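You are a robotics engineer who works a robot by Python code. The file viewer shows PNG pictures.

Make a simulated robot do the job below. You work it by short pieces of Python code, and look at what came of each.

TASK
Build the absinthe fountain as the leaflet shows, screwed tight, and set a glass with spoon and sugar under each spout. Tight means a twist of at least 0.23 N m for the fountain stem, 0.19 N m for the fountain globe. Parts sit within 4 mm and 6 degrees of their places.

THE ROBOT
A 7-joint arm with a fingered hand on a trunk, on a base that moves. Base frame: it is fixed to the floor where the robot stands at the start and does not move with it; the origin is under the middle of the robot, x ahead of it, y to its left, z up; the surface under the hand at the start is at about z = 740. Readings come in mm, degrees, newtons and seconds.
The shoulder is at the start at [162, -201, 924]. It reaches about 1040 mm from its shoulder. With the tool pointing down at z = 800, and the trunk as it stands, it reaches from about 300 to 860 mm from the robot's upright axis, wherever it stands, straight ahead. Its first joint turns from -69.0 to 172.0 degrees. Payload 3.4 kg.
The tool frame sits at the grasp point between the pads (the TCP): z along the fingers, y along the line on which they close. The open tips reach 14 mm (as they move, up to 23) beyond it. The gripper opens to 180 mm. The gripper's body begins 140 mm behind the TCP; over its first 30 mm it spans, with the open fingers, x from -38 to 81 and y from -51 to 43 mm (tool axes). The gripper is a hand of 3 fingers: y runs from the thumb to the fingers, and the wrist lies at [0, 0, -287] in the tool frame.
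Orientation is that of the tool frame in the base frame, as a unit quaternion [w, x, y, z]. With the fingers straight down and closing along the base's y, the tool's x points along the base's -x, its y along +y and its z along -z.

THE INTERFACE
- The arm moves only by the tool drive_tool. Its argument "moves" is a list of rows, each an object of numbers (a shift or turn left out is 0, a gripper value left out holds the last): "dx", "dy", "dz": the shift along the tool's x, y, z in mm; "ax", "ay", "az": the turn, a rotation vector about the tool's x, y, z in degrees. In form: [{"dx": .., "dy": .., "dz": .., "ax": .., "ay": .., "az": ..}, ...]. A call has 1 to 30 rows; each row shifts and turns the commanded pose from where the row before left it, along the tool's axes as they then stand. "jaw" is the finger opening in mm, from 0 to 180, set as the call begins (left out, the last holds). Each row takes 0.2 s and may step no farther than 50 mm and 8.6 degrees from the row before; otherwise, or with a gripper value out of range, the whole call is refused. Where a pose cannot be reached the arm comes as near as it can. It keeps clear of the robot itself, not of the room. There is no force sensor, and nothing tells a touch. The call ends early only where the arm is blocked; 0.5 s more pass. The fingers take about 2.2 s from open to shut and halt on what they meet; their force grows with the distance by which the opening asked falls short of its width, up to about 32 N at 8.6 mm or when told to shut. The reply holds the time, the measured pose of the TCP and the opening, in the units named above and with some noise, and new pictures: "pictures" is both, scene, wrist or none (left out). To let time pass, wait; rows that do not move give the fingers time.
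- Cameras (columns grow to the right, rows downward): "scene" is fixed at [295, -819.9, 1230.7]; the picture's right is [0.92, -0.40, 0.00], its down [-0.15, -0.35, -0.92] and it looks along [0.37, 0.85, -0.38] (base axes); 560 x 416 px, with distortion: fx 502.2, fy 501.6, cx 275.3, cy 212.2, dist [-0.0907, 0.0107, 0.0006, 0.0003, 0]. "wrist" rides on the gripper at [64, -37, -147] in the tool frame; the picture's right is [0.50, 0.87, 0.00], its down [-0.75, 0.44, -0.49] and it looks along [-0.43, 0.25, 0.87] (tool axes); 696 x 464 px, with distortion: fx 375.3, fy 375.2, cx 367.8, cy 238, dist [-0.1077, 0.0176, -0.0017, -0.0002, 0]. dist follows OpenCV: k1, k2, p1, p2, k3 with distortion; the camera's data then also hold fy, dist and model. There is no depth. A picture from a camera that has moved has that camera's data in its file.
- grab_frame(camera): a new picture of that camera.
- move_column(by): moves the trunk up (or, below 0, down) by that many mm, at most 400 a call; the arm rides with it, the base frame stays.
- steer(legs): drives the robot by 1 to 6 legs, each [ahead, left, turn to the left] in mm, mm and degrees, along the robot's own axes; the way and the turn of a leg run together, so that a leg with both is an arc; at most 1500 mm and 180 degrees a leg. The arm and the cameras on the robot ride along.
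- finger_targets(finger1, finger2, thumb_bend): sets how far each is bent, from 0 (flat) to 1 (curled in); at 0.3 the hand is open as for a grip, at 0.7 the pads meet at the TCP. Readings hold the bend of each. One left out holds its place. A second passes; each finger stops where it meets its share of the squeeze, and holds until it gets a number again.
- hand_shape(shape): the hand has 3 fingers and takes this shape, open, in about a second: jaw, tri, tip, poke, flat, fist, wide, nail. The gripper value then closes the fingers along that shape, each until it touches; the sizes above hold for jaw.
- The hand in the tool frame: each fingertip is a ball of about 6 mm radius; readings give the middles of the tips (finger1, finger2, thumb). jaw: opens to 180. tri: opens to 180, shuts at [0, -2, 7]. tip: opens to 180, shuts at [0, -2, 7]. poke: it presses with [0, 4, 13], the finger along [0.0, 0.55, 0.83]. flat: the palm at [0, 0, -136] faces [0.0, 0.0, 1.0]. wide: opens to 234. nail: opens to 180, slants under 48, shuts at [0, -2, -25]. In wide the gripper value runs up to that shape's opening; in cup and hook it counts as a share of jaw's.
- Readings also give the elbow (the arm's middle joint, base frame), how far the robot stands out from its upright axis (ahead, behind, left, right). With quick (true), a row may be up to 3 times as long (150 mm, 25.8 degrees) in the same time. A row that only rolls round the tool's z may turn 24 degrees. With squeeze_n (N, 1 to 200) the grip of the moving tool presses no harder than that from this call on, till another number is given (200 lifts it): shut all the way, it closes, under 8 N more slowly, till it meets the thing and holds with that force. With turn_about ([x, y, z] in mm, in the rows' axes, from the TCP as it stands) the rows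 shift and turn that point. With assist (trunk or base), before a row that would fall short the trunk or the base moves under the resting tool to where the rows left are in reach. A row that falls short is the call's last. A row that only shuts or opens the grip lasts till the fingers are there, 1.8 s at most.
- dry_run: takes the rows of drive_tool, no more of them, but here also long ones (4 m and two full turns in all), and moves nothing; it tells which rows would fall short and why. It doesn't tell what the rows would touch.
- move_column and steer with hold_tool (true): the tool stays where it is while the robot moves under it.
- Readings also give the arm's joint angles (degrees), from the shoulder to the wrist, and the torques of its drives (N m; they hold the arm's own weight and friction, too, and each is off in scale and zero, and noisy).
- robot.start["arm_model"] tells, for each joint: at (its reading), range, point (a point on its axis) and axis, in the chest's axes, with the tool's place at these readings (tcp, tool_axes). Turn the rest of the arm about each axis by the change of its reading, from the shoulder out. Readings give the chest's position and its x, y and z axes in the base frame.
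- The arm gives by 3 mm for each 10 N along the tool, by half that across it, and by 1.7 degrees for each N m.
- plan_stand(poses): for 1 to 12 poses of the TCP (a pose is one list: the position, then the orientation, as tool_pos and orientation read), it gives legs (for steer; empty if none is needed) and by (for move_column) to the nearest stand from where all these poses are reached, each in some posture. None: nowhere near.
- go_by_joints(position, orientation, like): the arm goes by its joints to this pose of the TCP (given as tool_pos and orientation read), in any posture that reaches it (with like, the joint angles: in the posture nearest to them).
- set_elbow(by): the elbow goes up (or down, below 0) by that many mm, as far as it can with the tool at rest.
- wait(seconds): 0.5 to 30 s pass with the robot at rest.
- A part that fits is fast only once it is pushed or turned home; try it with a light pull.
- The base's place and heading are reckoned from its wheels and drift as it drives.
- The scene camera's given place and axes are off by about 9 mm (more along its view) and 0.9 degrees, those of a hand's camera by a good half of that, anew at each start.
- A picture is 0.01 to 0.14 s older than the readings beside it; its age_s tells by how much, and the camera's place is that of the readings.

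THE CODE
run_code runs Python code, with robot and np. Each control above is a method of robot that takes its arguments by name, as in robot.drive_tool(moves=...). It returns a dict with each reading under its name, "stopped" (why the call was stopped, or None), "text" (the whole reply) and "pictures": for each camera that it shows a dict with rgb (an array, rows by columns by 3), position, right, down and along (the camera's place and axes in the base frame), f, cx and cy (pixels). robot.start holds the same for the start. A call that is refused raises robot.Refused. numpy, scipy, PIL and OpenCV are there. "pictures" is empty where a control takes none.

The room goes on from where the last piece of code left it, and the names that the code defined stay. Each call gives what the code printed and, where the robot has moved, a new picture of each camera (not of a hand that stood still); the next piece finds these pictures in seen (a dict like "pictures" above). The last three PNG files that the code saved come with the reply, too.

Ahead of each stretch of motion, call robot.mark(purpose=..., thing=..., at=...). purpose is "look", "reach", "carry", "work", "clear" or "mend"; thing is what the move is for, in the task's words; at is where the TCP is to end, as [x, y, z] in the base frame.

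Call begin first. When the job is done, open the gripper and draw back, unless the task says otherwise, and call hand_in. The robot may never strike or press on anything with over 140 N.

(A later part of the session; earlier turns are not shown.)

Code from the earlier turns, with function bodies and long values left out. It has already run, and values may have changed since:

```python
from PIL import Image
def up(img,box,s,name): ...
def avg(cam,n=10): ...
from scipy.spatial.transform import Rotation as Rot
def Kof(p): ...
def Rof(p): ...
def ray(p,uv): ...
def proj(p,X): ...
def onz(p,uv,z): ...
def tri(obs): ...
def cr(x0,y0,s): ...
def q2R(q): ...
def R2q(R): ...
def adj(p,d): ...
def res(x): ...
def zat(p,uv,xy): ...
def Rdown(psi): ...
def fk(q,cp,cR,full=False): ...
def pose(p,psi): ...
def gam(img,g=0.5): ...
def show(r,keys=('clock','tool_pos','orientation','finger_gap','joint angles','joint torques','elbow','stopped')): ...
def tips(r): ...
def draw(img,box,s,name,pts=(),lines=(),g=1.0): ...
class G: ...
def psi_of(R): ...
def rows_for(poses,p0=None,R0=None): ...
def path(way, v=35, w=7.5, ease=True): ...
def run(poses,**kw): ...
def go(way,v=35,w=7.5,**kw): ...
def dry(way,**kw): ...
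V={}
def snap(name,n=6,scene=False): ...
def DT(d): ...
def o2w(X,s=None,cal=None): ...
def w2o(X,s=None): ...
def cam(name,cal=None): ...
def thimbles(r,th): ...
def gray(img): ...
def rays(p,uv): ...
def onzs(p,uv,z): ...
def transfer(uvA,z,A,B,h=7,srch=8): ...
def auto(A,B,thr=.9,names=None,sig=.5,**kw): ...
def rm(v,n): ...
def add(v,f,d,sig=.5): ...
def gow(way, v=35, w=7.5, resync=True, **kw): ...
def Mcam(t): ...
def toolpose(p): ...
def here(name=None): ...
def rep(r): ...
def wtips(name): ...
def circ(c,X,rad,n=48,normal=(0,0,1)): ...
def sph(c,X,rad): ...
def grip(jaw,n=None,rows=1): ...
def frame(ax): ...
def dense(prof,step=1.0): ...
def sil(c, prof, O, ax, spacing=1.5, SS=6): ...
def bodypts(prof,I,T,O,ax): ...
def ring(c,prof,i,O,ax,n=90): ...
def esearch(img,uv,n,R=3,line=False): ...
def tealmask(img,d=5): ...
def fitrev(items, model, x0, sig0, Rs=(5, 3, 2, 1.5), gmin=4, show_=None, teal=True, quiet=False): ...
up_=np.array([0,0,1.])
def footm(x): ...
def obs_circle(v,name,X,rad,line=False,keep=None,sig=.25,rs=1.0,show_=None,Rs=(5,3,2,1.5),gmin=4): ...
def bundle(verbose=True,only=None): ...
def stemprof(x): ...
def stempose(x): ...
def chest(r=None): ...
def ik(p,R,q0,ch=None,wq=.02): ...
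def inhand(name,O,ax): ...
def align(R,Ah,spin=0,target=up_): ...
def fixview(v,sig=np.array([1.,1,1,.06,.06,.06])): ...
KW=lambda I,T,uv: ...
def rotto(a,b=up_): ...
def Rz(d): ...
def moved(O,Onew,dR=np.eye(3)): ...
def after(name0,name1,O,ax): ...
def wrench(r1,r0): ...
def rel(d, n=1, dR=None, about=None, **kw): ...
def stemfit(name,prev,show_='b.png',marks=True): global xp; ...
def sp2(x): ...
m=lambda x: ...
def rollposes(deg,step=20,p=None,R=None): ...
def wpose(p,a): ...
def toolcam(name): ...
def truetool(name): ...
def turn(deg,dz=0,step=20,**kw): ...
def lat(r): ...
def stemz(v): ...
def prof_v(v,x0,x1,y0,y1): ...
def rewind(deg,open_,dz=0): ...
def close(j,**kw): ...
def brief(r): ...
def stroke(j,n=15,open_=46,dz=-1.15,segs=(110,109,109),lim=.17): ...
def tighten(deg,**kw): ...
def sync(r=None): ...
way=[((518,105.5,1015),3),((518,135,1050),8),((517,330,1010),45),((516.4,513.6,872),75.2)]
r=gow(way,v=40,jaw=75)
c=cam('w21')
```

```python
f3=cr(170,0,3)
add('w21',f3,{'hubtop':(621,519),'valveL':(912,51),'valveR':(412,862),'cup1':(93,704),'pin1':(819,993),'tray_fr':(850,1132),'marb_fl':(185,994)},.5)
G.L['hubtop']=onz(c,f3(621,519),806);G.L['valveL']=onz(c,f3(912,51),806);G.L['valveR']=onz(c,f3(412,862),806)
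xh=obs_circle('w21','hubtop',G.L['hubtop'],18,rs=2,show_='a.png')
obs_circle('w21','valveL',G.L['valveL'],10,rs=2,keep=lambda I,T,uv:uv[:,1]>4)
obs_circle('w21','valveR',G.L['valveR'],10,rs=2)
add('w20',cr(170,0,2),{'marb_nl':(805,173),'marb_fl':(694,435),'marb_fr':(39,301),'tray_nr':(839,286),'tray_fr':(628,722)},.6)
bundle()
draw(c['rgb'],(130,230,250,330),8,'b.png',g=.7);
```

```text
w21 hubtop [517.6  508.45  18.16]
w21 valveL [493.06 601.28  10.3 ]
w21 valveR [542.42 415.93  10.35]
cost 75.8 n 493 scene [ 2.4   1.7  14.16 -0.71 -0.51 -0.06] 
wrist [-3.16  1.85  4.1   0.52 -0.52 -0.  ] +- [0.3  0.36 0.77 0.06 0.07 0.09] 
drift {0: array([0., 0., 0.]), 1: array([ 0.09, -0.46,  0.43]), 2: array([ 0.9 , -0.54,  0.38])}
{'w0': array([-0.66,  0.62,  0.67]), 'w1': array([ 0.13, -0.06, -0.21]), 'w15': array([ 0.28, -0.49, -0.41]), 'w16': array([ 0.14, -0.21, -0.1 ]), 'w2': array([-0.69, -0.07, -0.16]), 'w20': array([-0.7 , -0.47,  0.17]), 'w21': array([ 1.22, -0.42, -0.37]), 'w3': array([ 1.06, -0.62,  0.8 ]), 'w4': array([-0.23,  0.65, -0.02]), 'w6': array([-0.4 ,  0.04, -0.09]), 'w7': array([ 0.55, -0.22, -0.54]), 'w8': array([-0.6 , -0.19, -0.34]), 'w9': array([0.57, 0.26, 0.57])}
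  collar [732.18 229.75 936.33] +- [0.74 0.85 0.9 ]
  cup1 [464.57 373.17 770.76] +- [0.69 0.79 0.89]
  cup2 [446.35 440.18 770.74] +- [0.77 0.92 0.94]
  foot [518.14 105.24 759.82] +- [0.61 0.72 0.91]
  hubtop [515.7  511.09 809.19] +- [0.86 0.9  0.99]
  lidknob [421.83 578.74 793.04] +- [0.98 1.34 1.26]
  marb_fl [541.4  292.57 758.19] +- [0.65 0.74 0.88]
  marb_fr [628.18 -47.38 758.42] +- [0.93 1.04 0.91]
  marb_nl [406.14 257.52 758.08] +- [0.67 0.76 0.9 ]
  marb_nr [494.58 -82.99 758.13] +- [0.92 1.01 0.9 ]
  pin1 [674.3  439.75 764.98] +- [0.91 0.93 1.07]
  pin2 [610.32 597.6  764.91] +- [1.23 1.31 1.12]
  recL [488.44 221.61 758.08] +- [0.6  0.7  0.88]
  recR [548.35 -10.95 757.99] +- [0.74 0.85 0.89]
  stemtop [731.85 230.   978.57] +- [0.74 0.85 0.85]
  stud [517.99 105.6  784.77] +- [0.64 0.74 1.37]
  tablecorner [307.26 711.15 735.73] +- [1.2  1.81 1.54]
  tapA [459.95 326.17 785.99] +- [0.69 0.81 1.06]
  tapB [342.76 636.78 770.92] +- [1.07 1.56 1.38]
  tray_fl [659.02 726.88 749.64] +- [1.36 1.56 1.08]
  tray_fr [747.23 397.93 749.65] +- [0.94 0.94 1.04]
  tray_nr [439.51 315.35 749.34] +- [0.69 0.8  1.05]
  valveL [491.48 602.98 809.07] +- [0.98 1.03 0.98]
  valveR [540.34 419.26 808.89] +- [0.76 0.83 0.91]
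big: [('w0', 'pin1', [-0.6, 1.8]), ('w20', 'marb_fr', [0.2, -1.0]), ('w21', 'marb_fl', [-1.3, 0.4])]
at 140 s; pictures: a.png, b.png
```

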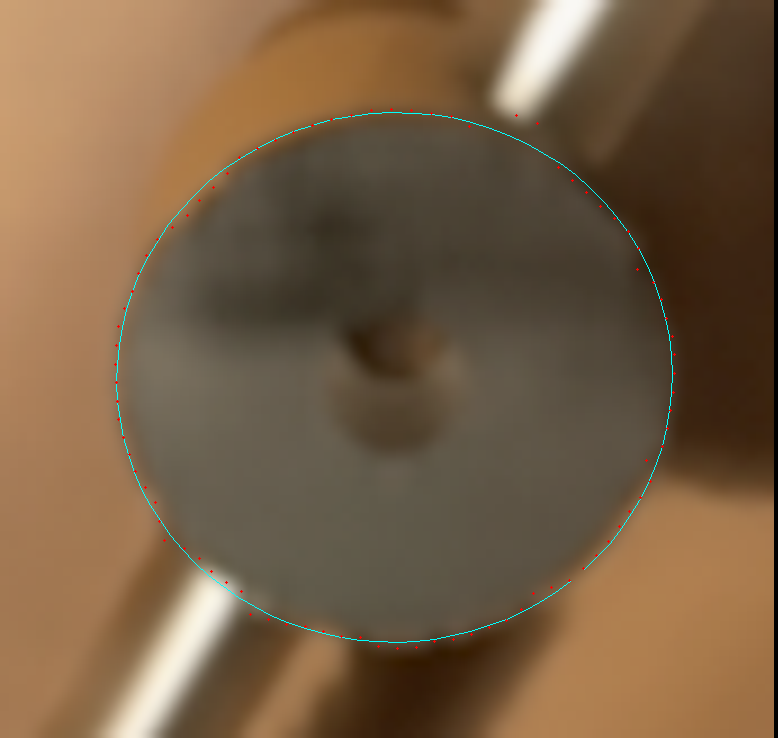

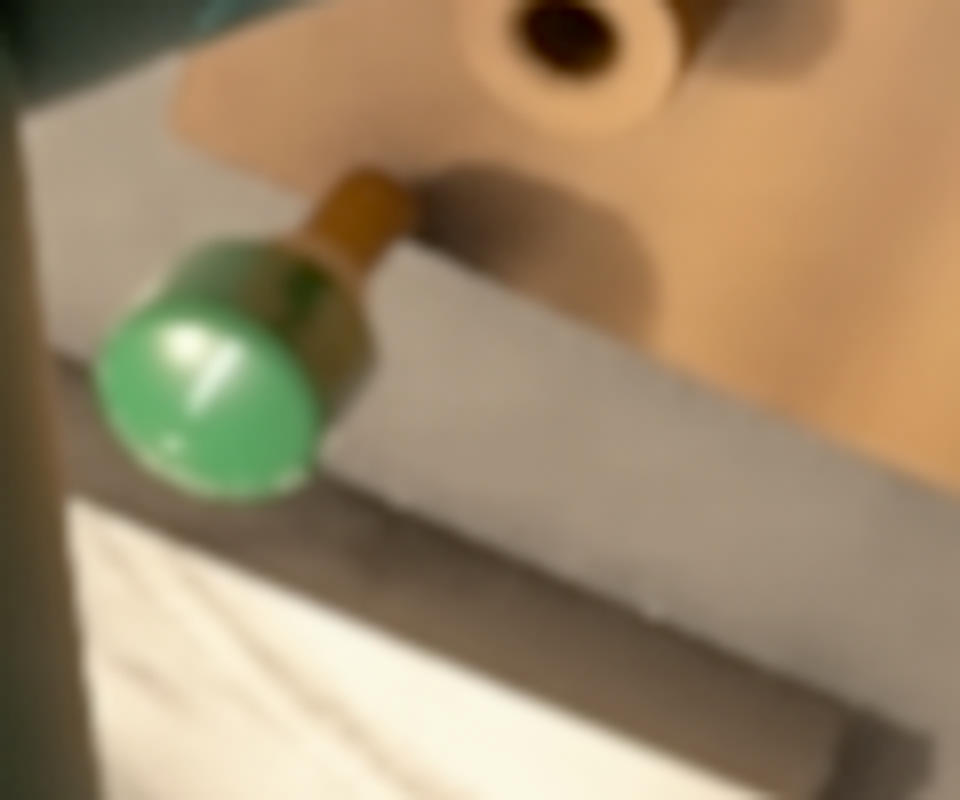

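```python
def tomove(name,pw,a,v=25,w=6,via=(),**kw):
    # move so that the TRUE tool pose (from the fitted view `name`, taken at the present pose) ends at pw, a
    pt,Rt=truetool(name);Rn=Rdown(a) if np.isscalar(a) else a;Rw=DT(G.cal['drift'][G.stand])[0]
    G.p=w2o(pt);G.R=Rw.T@Rt
    return go([wpose(*x) for x in via]+[wpose(pw,Rn)],v,w,**kw)
print(truetool('w21')[0],here()[0])
r=tomove('w21',[515.7,511.1,810.3],75.1,v=20,jaw=56)
snap('w22',scene=True);c=cam('w22')
def hubfit(v,X,keep=None,rs=.05,zs=.2,show_='a.png',Rs=(7,4,3,2),rad=17.9):
    x=fitrev([(v,0,keep)],lambda x:([(0,x[3]),(1,x[3])],x[:3],up_),[*X,rad],np.array([4,4,zs,rs]),show_=show_,Rs=Rs)
    p,R=truetool(v);print('tool',p,'in tool',R.T@(x[:3]-p),'world offset',x[:3]-p);return x
x=hubfit('w22',G.L['hubtop'],zs=4)
```

```text
[514.   512.95 873.66] [513.57 511.67 873.56]
t 141.1 world [517.39 513.08 808.08] err [ 1.7   1.97 -2.22] psi 74.9 roterr [ 0.02 -0.08 -0.22] gap 55.9 
  q [82.8, 33.2, -88.0, 107.6, 78.8, -89.0, 85.0] tau [22.42, 0.7, 8.76, 2.39, -0.81, 0.09, -0.02] elbow [478.8, 148.8, 1109.9] 
  tips [[27.8, 16.8, 7.6], [-28.9, 16.1, 7.2], [-0.6, -33.3, 6.5]] 
fit [515.8  511.39 809.65  17.9 ] +- [0.17 0.18 0.49 0.05] rms px 0.44 [89]
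tool [517.39 513.08 808.08] in tool [-1.22 -1.97 -1.57] world offset [-1.59 -1.69  1.57]
at 141 s; pictures: scene, wrist, a.png
```

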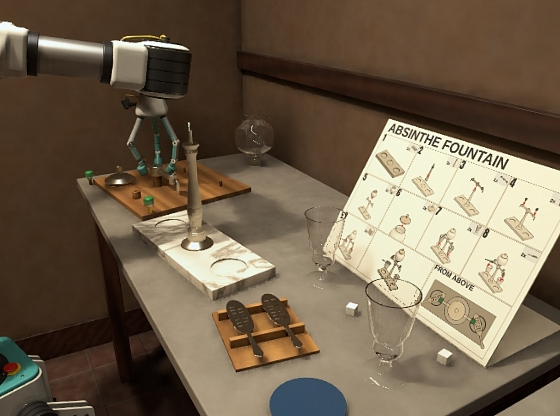

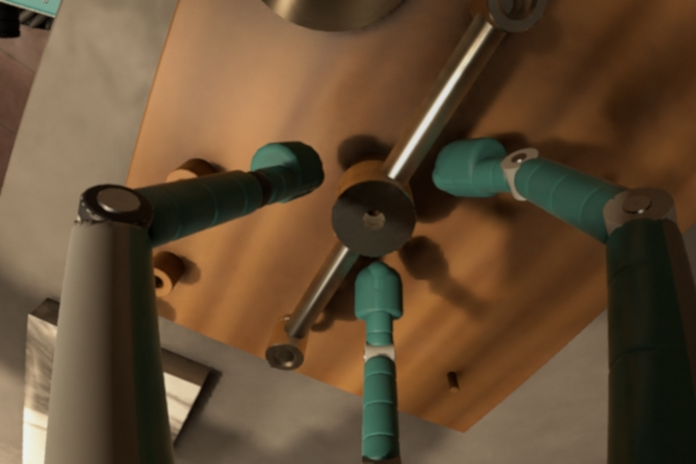

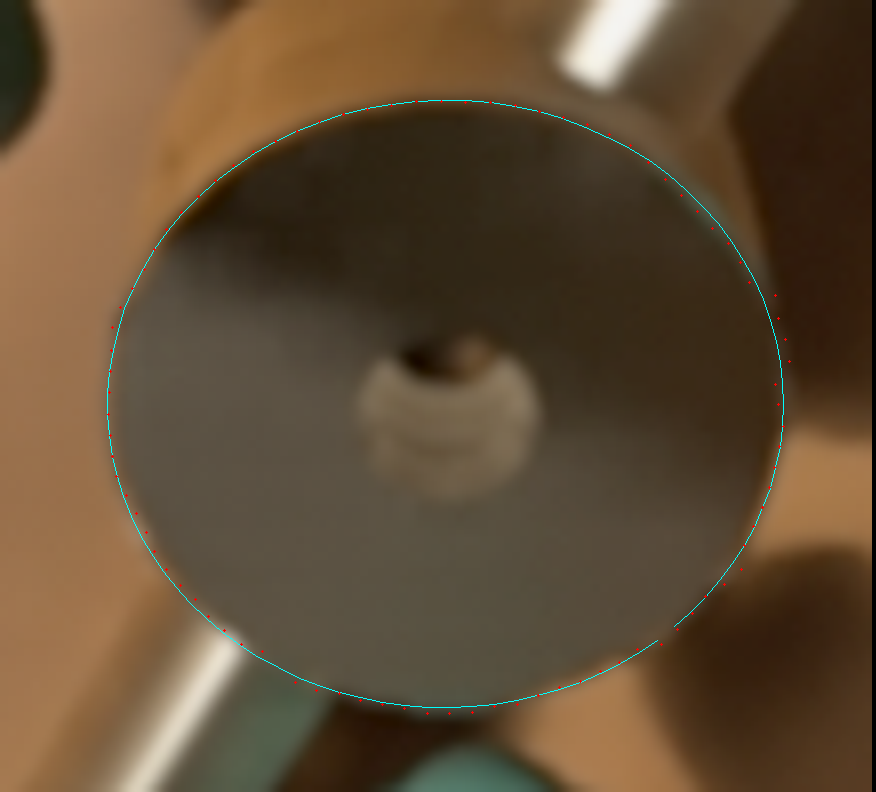

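```python
r=rel([-1.6,-1.7,2.0],1,jaw=48)
r=close(24,squeeze_n=10);brief(r);r0=r
snap('w23');
robot.mark(purpose='carry',thing='manifold',at=[518,105,996])
r=rel([0,0,40],5);brief(r)
snap('w24',scene=True)
Image.fromarray(np.hstack([draw(V[n][0]['rgb'],(260,0,560,400),2,None,g=.7) for n in ['w23','w24']])).save('a.png')
draw(V['s_w24'][0]['rgb'],(110,110,210,205),9,'b.png',g=.7);
```

```text
t 141.9 world [517.25 510.87 809.87] err [ 3.16  1.45 -2.43] psi 74.9 roterr [-0.04 -0.13 -0.19] gap 47.8 
  q [82.9, 33.6, -87.8, 108.3, 78.9, -89.2, 85.4] tau [23.62, -0.35, 9.74, 1.61, -0.66, -0.11, -0.08] elbow [477.9, 143.0, 1114.3] 
  tips [[24.7, 14.3, 6.7], [-26.0, 14.1, 5.9], [0.4, -29.9, 7.3]] 
  dF [-2.84 -3.91 -2.42  1.37 -1.08 -0.05]
t 142.9 q7 85.4 tau7 -0.07 gap 34.4 rad [22.3 20.8 20.6] lat [-0.5  1.7  0.4] tipz [7.1 6.6 5.5] pos [518.1, 509.7, 810.5] 
t 144.4 world [514.19 510.66 849.35] err [ 0.1   1.25 -2.95] psi 75.4 roterr [-0.14 -0.05  0.32] gap 33.2 
  q [86.6, 34.0, -86.1, 110.2, 83.1, -91.9, 87.0] tau [24.96, -0.1, 10.28, 1.66, -0.87, -0.11, 0.02] elbow [481.9, 144.0, 1137.8] 
  tips [[19.6, 10.7, 7.1], [-17.8, 10.0, 7.9], [0.4, -20.6, 5.5]] 
  dF [-1.41 -3.21 -3.95  1.02 -0.49  0.09]
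t 144.4 q7 87.0 tau7 0.02 gap 33.2 rad [22.3 20.4 20.6] lat [-0.5  0.2  0.4] tipz [7.1 7.9 5.5] pos [515.1, 509.5, 850.4]
at 144 s; pictures: scene, wrist, a.png, b.png
```

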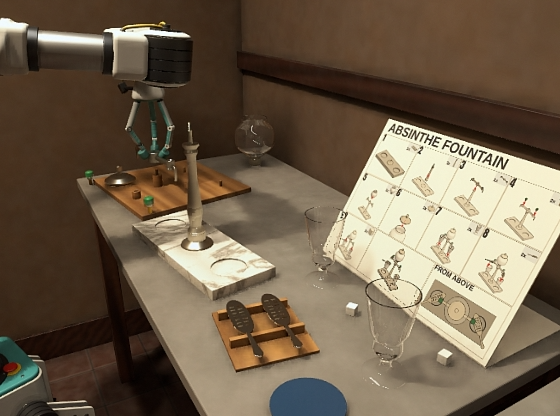

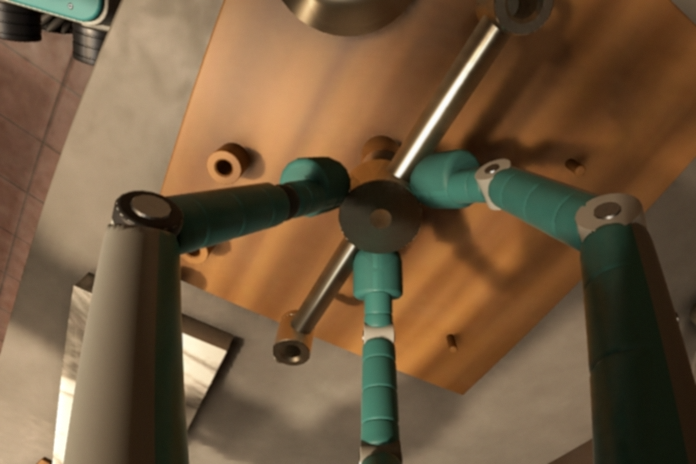

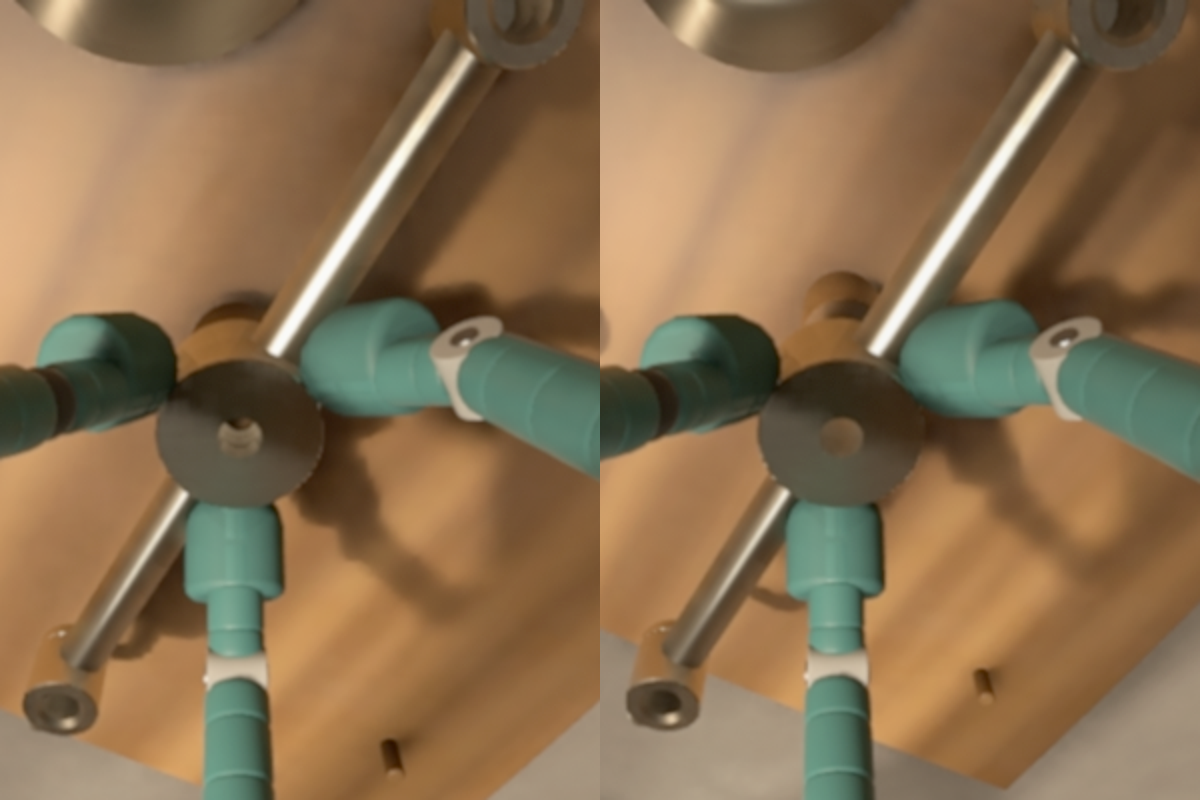

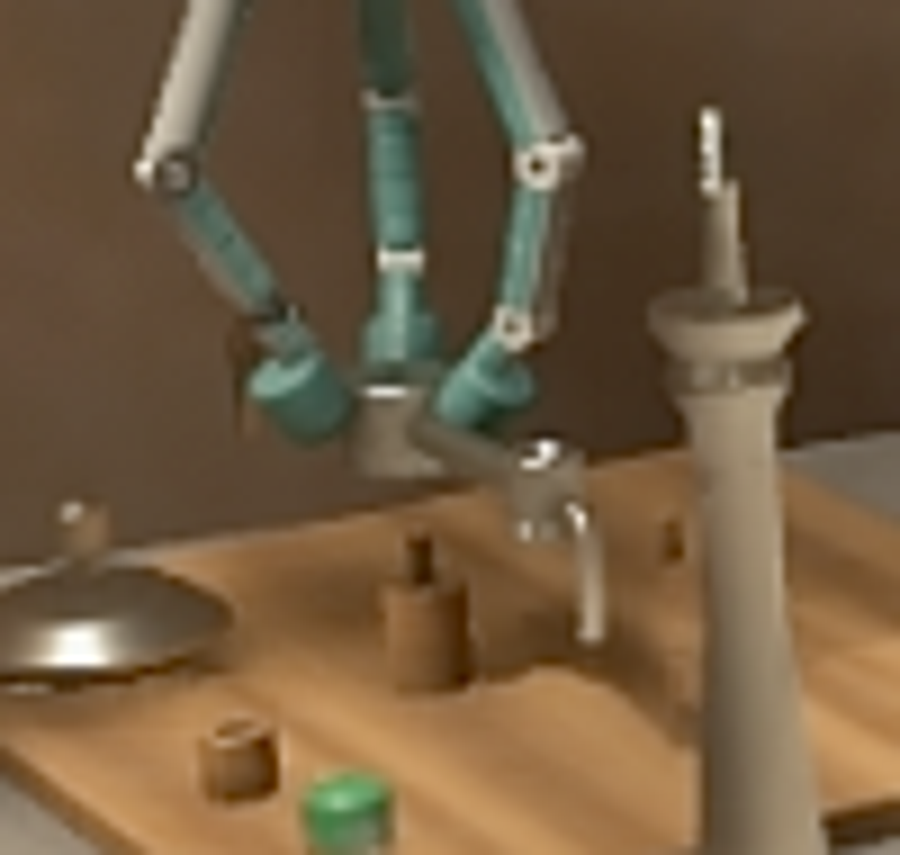

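```python
AXW=np.array([*G.L['foot'][:2],0]);print(AXW,np.degrees(np.arctan2(*(G.L['recL']-G.L['recR'])[1::-1])))
way=[((515,490,900),75.3),((518,330,1065),75.4),((519,190,1085),75.5),(AXW+[0,0,1052],75.5)]
sync();dry([wpose(*w) for w in way],v=33)
r=gow(way,v=33)
snap('w25',scene=True);c=cam('w25')
draw(V['s_w25'][0]['rgb'],(140,60,250,170),9,'b.png',g=.7);
draw(c['rgb'],(170,0,600,400),3,'a.png',pts=proj(c,list(G.L.values())),g=.9);
```

```text
[518.14 105.24   0.  ] 104.44575109122847
every row is in reach
fingertips at the last pose, as now bent (base frame): [[524.0, 125.0, 1046.0], [532.0, 89.0, 1046.0], [498.0, 99.0, 1047.0]]
t 148.1 world [ 518.22  102.99 1050.84] err [ 0.07 -2.25 -1.16] psi 75.4 roterr [ 0.5   0.31 -0.12] gap 32.8 
  q [104.0, 87.7, -71.6, 126.8, 108.0, -111.9, 53.8] tau [9.24, -3.09, 8.71, -1.12, -0.88, -0.12, -0.13] elbow [300.7, -157.6, 1200.2] 
  tips [[19.6, 10.7, 7.1], [-18.1, 10.5, 6.2], [0.2, -20.2, 6.0]]
at 148 s; pictures: scene, wrist, b.png, a.png
```

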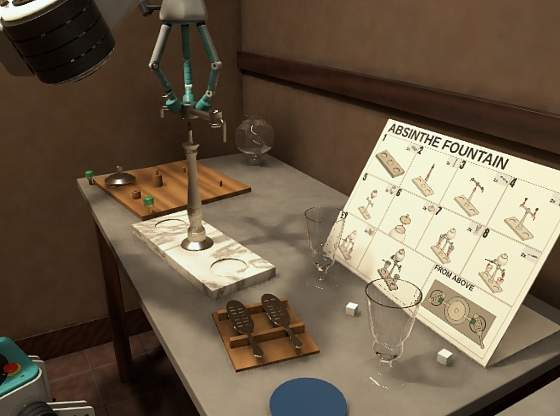

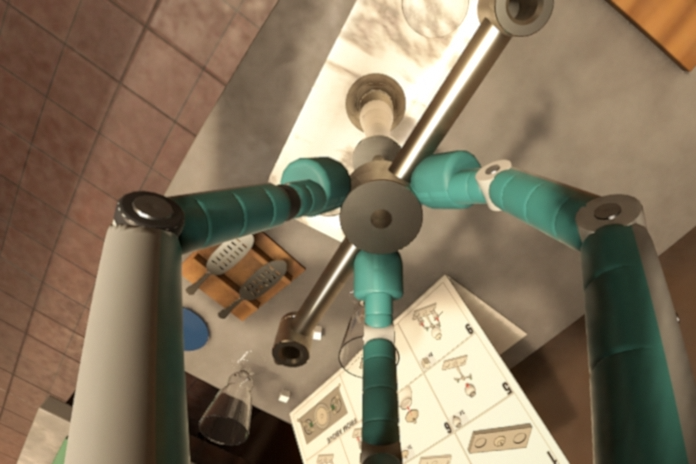

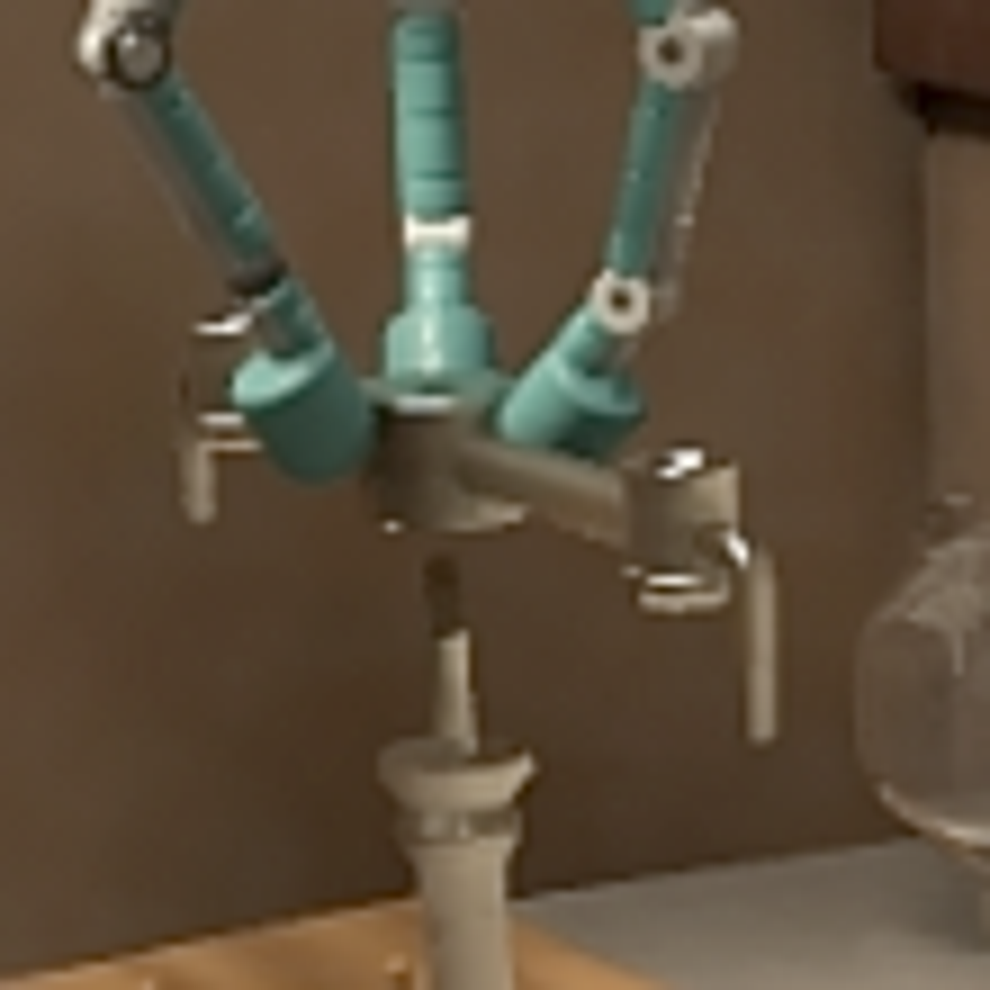

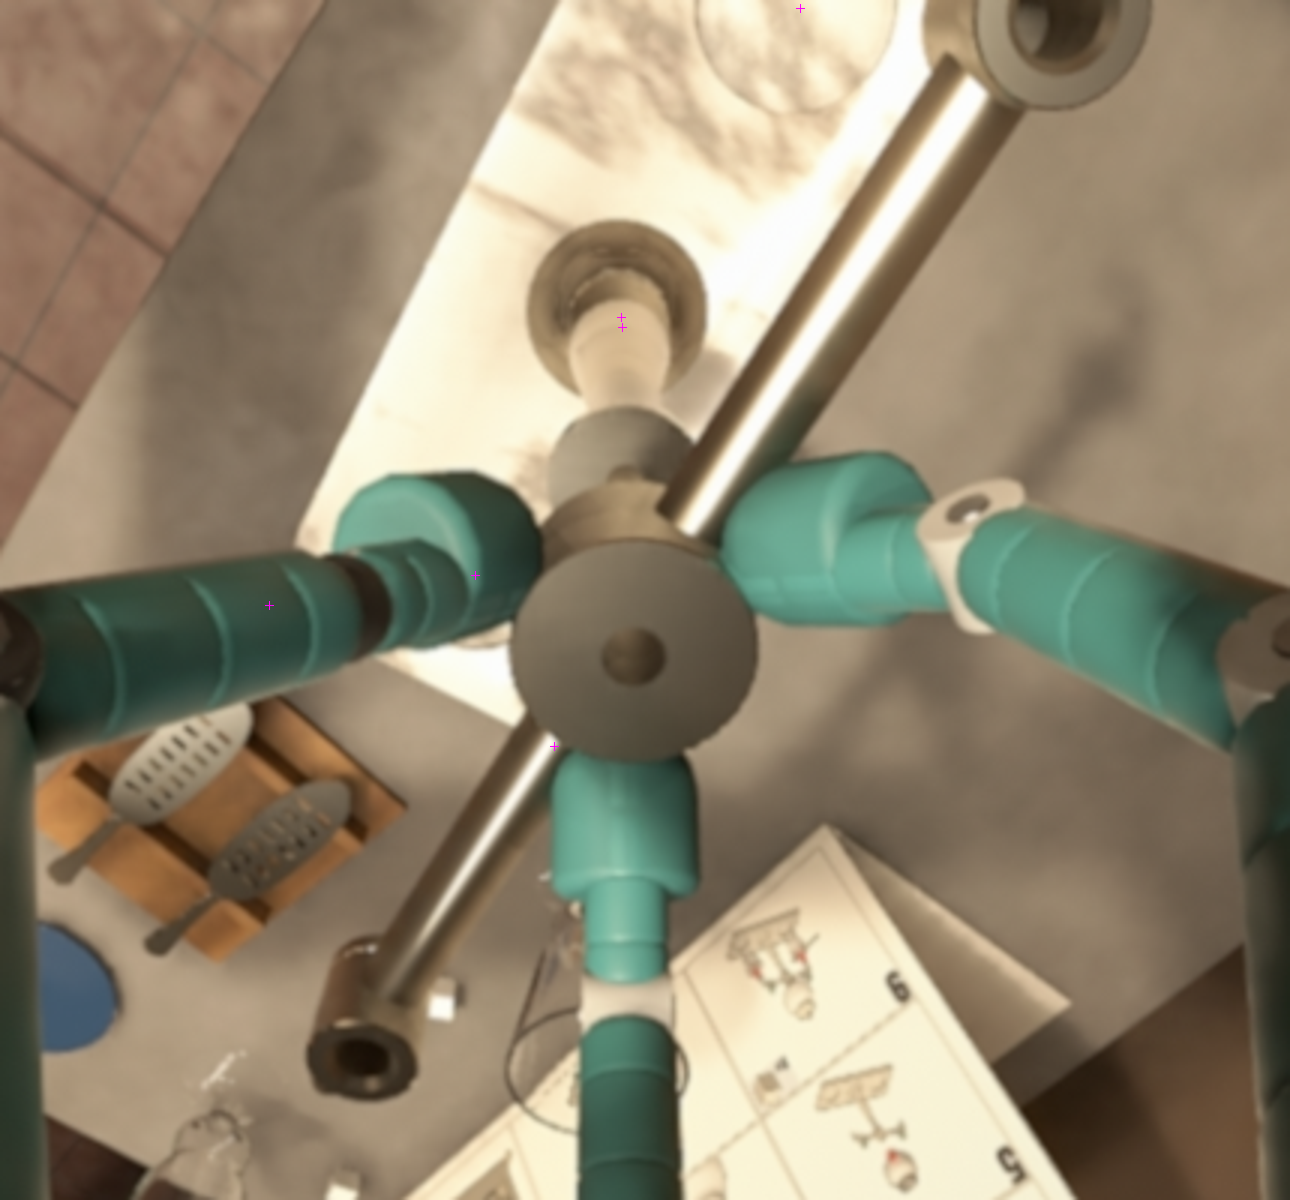

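```python
obs_circle('w25','foot',G.L['foot'],33.8,keep=lambda I,T,uv:uv[:,1]<122,rs=.1)
obs_circle('w25','recL',G.L['recL'],34.1,line=True,rs=.1,sig=.6,gmin=2)
fixview('w25');c=cam('w25')
print('stem top by scene',zat(cam('s_w25'),cr(140,60,9)(441,557),AXW[:2]),'collar',zat(cam('s_w25'),cr(140,60,9)(457,757),AXW[:2]))
xc=fitrev([('w25',0,lambda I,T,uv:(uv[:,1]<160)&(uv[:,0]<396))],lambda x:([(0,x[3]),(1,x[3])],x[:3],up_),[*AXW[:2],971.3,15.9],np.array([4,4,.1,.1]),Rs=(6,4,3,2),show_='b.png')
pt,Rt=truetool('w25')
xh=hubfit('w25',pt+[0,0,-.5],zs=4)
xL=fitrev([('w25',0,lambda I,T,uv:(uv[:,1]>4))],lambda x:([(0,x[3]),(1,x[3])],x[:3],up_),[*onz(c,f3(1060,8),xh[2]),10.2],np.array([4,4,4,.03]),Rs=(6,4,3,2))
xR=fitrev([('w25',0,None)],lambda x:([(0,x[3]),(1,x[3])],x[:3],up_),[*onz(c,f3(362,1058),xh[2]),10.2],np.array([4,4,4,.03]),Rs=(6,4,3,2))
print('yaw',np.degrees(np.arctan2(*(xL-xR)[1::-1])),np.linalg.norm((xL-xR)[:3]))
xs_=fitrev([('s_w25','sil',lambda I,T,uv:(uv[:,1]>112))],lambda x:([(0,17.9),(x[3],17.9)],x[:3]-[0,0,x[3]],up_),[*xh[:3],25],np.array([3,.2,.2,3]),Rs=(2,1.5),show_='c.png')
```

```text
w25 foot [516.56 104.65  33.82]
w25 recL [486.62 221.6   34.08]
w25 view fix [ 1.28  0.44  0.55 -0.02  0.02  0.01] res [ 0.3 -0.2 -0.2  0.8]
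stem top by scene [ 518.01  105.27 1013.39] collar [518.58 105.13 970.4 ]
fit [518.81 104.57 971.3   15.89] +- [0.14 0.12 0.1  0.1 ] rms px 0.30 [33]
fit [ 520.55  103.86 1049.63   17.9 ] +- [0.19 0.17 0.51 0.05] rms px 0.52 [51]
tool [ 519.66  103.44 1050.58] in tool [0.18 0.98 0.95] world offset [ 0.89  0.43 -0.95]
fit [ 498.09  196.52 1049.25   10.2 ] +- [0.29 0.28 1.08 0.03] rms px 0.38 [46]
fit [ 543.48   12.05 1049.79   10.2 ] +- [0.4  0.72 0.75 0.03] rms px 0.68 [89]
yaw 103.82286379271825 189.97017486351504
fit [ 522.6   103.86 1049.63   26.25] +- [1.21 0.2  0.2  0.48] rms px 0.37 [16]
at 148 s; pictures: b.png, a.png, c.png
```

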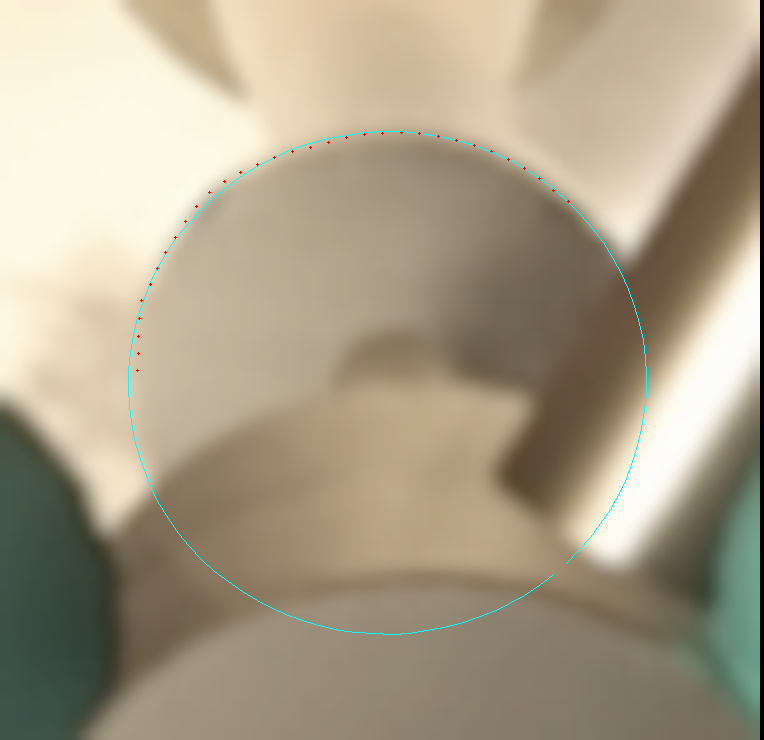

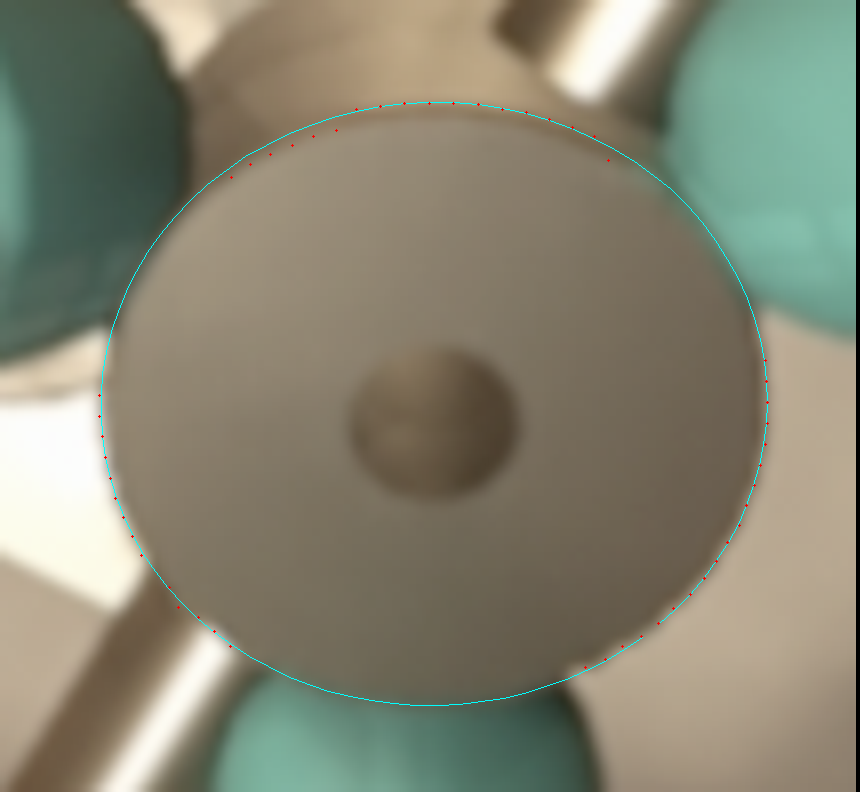

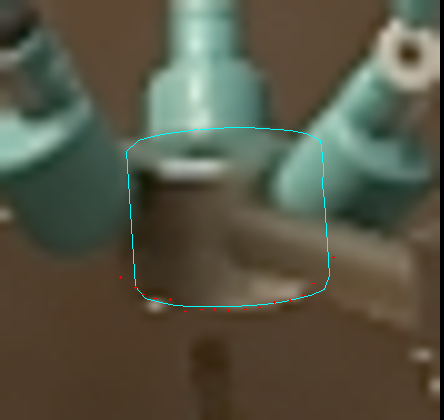

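```python
def relpath(steps,**kw):
    # steps: list of (world shift, rows[, world rotation about the TCP]); one call
    Rw=DT(G.cal['drift'][G.stand])[0];ps=[];p=G.p.copy();R=G.R.copy()
    for s in steps:
        d=Rw.T@np.array(s[0],float);n=s[1];rv=Rw.T@Rot.from_matrix(s[2]).as_rotvec() if len(s)>2 else np.zeros(3)
        for i in range(n):
            p=p+d/n;R=Rot.from_rotvec(rv/n).as_matrix()@R;ps.append((p.copy(),R.copy()))
    r0=G.r;r=run(ps,**kw);rep(r);print('  dF',wrench(r,r0));return r
r=relpath([([-2.3,1.0,-4],2,Rz(.6)),([0,0,-2],1),([0,0,-11],4)])
snap('w26',scene=True)
pt,Rt=truetool('w26');xh=hubfit('w26',pt+[0,0,-1],zs=4,show_=None)
draw(V['s_w26'][0]['rgb'],(140,70,250,170),8,'b.png',g=.7);
```

```text
t 150.1 world [ 517.35  106.2  1033.74] err [ 1.51 -0.04 -1.26] psi 74.8 roterr [ 0.14 -0.12 -0.13] gap 32.6 
  q [102.2, 88.7, -72.6, 128.6, 106.1, -109.5, 53.2] tau [9.36, -2.14, 8.68, -0.72, -0.99, 0.03, -0.09] elbow [296.2, -160.9, 1199.4] 
  tips [[19.6, 10.7, 7.1], [-18.0, 11.5, 6.0], [0.2, -20.2, 6.0]] 
  dF [ 2.28  1.34  1.68 -0.46  0.86  0.04]
fit [ 518.42  106.75 1032.7    17.9 ] +- [0.19 0.17 0.5  0.05] rms px 0.55 [52]
tool [ 517.35  106.2  1033.74] in tool [0.25 1.18 1.05] world offset [ 1.07  0.54 -1.05]
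at 150 s; pictures: scene, wrist, b.png
```

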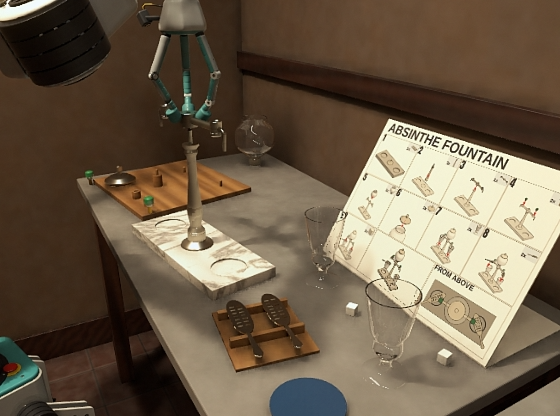

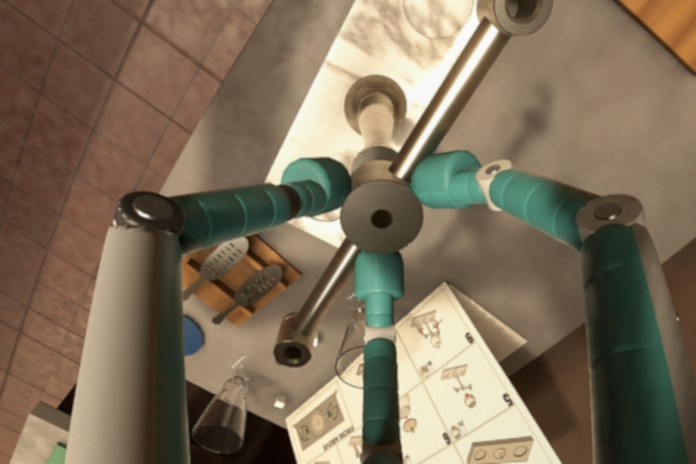

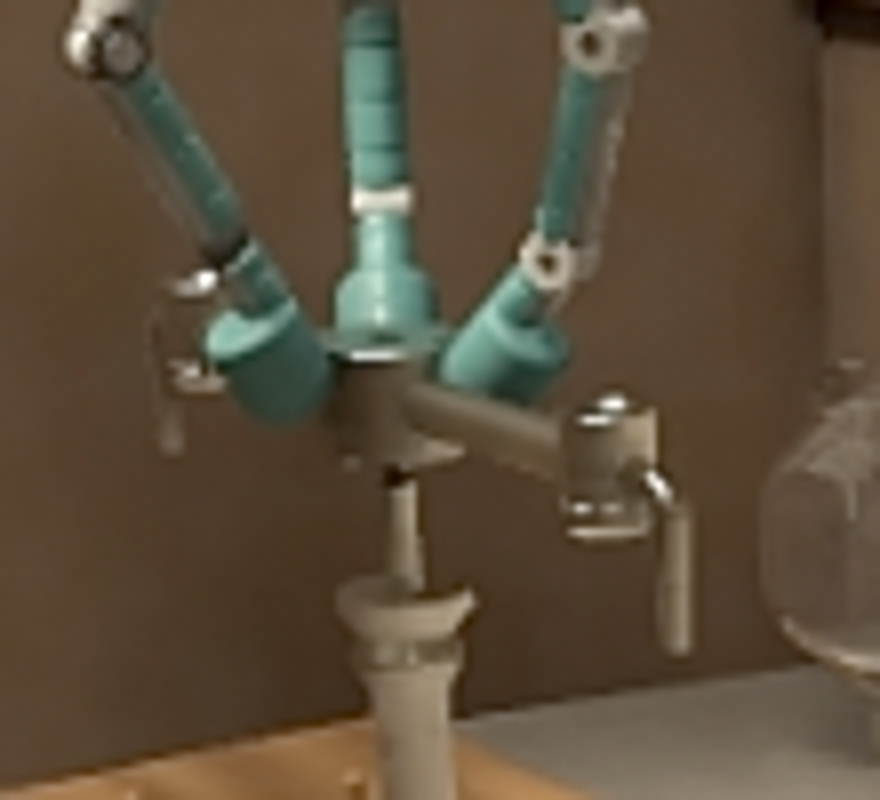

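```python
r=relpath([([0,0,-28],5),([0,0,-5],2)])
snap('w27',scene=True)
pt,Rt=truetool('w27');xh=hubfit('w27',pt+[0,0,-1],zs=4,show_=None)
draw(V['s_w27'][0]['rgb'],(140,80,250,180),8,'b.png',g=.7);
```

```text
t 151.8 world [ 517.93  105.54 1001.65] err [ 2.08 -0.71 -0.35] psi 74.9 roterr [ 0.17 -0.06 -0.02] gap 32.2 
  q [98.7, 90.3, -74.7, 130.4, 102.6, -105.0, 52.3] tau [9.02, -1.23, 8.72, -0.94, -1.0, 0.15, -0.11] elbow [287.0, -164.7, 1197.7] 
  tips [[19.0, 12.1, 7.1], [-18.0, 11.5, 6.0], [0.2, -20.2, 6.0]] 
  dF [ 0.54  1.79  1.   -0.6   0.25 -0.02]
fit [ 519.03  106.26 1000.81   17.9 ] +- [0.19 0.17 0.5  0.05] rms px 0.53 [51]
tool [ 517.93  105.54 1001.65] in tool [0.41 1.26 0.84] world offset [ 1.11  0.72 -0.84]
at 152 s; pictures: scene, wrist, b.png
```

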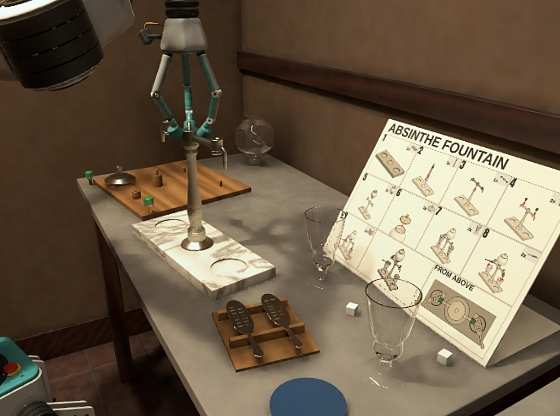

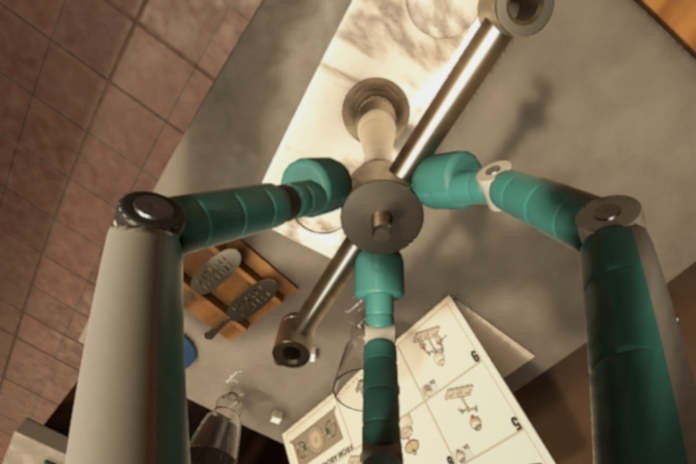

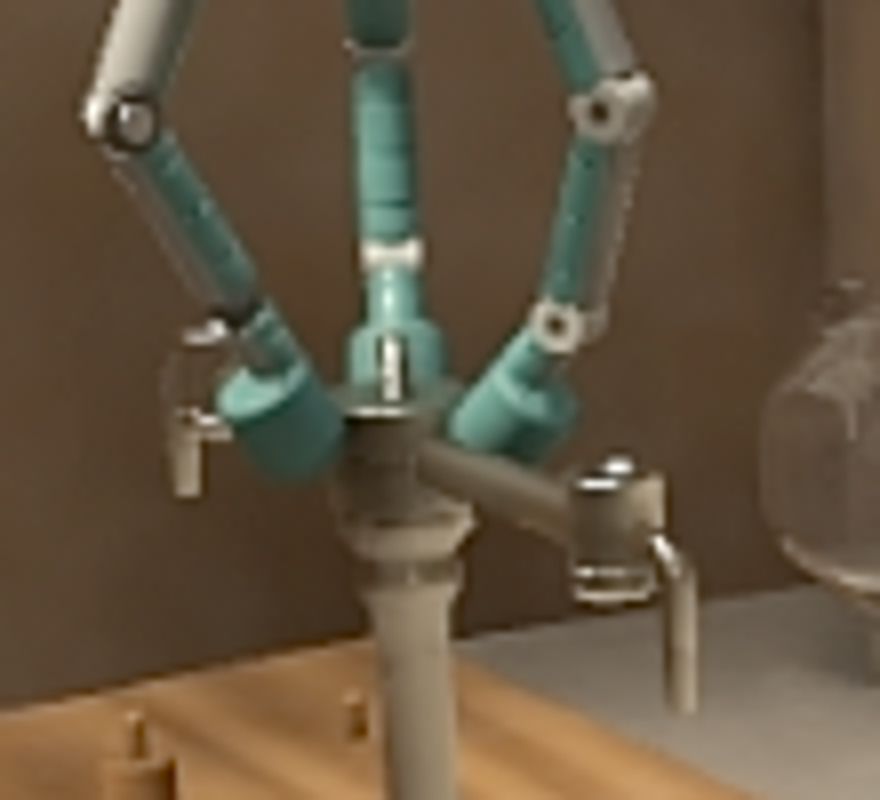

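```python
r=relpath([([0,0,-7],3)])
snap('w28',scene=True)
def manifit(v):
    c=cam(v);pt,Rt=truetool(v);xh=hubfit(v,pt+[0,0,-1],zs=4,show_=None)
    xL=fitrev([(v,0,lambda I,T,uv:(uv[:,1]>4))],lambda x:([(0,x[3]),(1,x[3])],x[:3],up_),[*onz(c,f3(1060,8),xh[2]),10.2],np.array([4,4,4,.03]),Rs=(6,4,3,2))
    xR=fitrev([(v,0,None)],lambda x:([(0,x[3]),(1,x[3])],x[:3],up_),[*onz(c,f3(362,1058),xh[2]),10.2],np.array([4,4,4,.03]),Rs=(6,4,3,2))
    print('yaw',np.degrees(np.arctan2(*(xL-xR)[1::-1])),np.linalg.norm((xL-xR)[:3]));return xh,xL,xR
manifit('w28')
draw(V['s_w28'][0]['rgb'],(140,80,250,180),8,'b.png',g=.7);
```

```text
t 152.7 world [518.26 105.12 999.15] err [ 2.41 -1.13  4.15] psi 74.8 roterr [-0.09 -0.08 -0.1 ] gap 32.7 
  q [98.2, 90.6, -74.9, 130.5, 102.0, -104.4, 52.0] tau [6.1, -1.08, 6.06, -0.57, -0.42, 0.14, -0.1] elbow [288.1, -164.3, 1194.1] 
  tips [[19.0, 12.1, 7.1], [-18.1, 11.0, 6.6], [0.2, -20.2, 6.0]] 
  dF [ 0.08 -0.01  7.68 -0.03 -0.05  0.01]
fit [519.32 105.84 999.44  17.9 ] +- [0.19 0.17 0.5  0.05] rms px 0.45 [52]
tool [518.26 105.12 999.15] in tool [ 0.42  1.21 -0.3 ] world offset [1.06 0.72 0.3 ]
fit [ 494.24  196.07 1004.78   10.2 ] +- [0.28 0.27 1.03 0.03] rms px 0.69 [44]
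fit [ 542.92   14.75 1000.32   10.2 ] +- [0.4  0.69 0.72 0.03] rms px 0.64 [89]
yaw 105.02785806437876 187.7903854370274
at 153 s; pictures: scene, wrist, b.png
```

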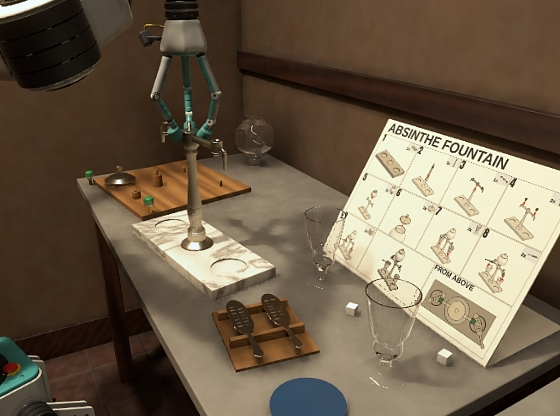

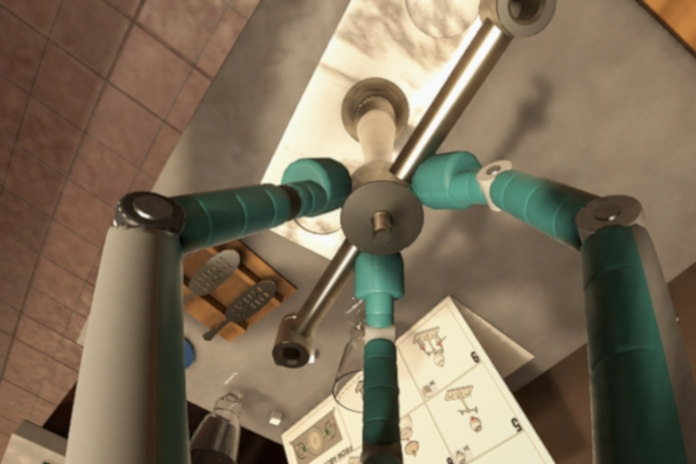

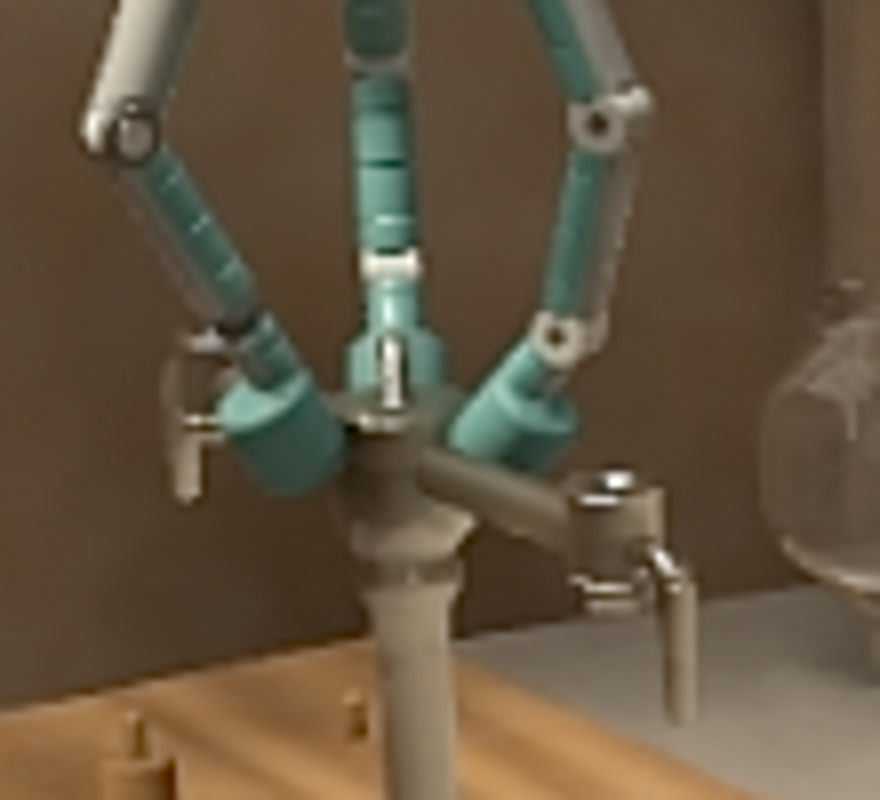

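```python
robot.mark(purpose='clear',thing='manifold',at=[518,105,1060])
r=relpath([([0,0,3],1)],jaw=62)
snap('w29',scene=True)
obs_circle('w29','foot',G.L['foot'],33.8,keep=lambda I,T,uv:uv[:,1]<122,rs=.1)
obs_circle('w29','recL',G.L['recL'],34.1,line=True,rs=.1,sig=.6,gmin=2)
fixview('w29');MH,ML,MR=manifit('w29')
def tapprof(x): return [(0,x[0]-.5),(x[1],x[0]),(x[1]+.1,x[2]),(x[3],x[2]),(x[3]+.1,x[4]),(x[5],x[4]),(x[5]+(x[6]-x[5])*.7,x[4]*.65),(x[6],1)]
ZTR=749.5
xt=fitrev([(v,'sil',None) for v in['w21','w3','w1','w0','s0']],lambda x:(tapprof(x[2:]),[x[0],x[1],ZTR],up_),[460,326.2,4,20,7,25,10,38,42],np.array([2,2,1,4,2,4,2,4,4]),show_='a.png',teal=False,Rs=(4,3,2,1.5))
TP=tapprof(xt[2:]);print(np.array(TP))
```

```text
t 153.5 world [517.92 103.94 999.35] err [ 2.07 -2.31  1.35] psi 74.9 roterr [ 0.1  -0.01 -0.05] gap 37.7 
  q [98.3, 90.5, -74.8, 130.3, 102.2, -104.6, 52.0] tau [8.3, -1.87, 7.91, -0.48, -0.72, -0.11, -0.01] elbow [288.1, -164.3, 1194.1] 
  tips [[21.8, 13.0, 7.0], [-21.0, 12.9, 7.3], [-0.2, -22.2, 7.4]] 
  dF [ 0.33 -1.58 -6.51  0.63 -0.12  0.09]
w29 foot [517.64 104.91  33.85]
w29 recL [487.68 221.8   34.09]
w29 view fix [ 0.48  0.01  0.45 -0.    0.01  0.01] res [ 0.2 -0.3 -0.2  0.8]
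fit [518.72 105.36 999.17  17.9 ] +- [0.17 0.15 0.46 0.05] rms px 0.38 [90]
tool [518.44 104.11 998.97] in tool [ 1.14  0.6  -0.2 ] world offset [0.28 1.26 0.2 ]
fit [ 493.93  195.65 1003.94   10.2 ] +- [0.33 0.34 1.26 0.03] rms px 0.86 [40]
fit [542.92  13.25 998.78  10.2 ] +- [0.44 0.76 0.79 0.03] rms px 0.71 [88]
yaw 105.03328638827006 188.9342405599258
fit [460.21 326.42   4.58  19.15   6.28  27.29  10.74  41.23  42.  ] +- [0.07 0.11 0.15 1.94 0.78 0.33 0.1  0.22 4.  ] rms px 0.51 [72, 45, 39, 42, 32]
[[ 0.    4.08]
 [19.15  4.58]
 [19.25  6.28]
 [27.29  6.28]
 [27.39 10.74]
 [41.23 10.74]
 [41.77  6.98]
 [42.    1.  ]]
at 154 s; pictures: scene, wrist, a.png
```

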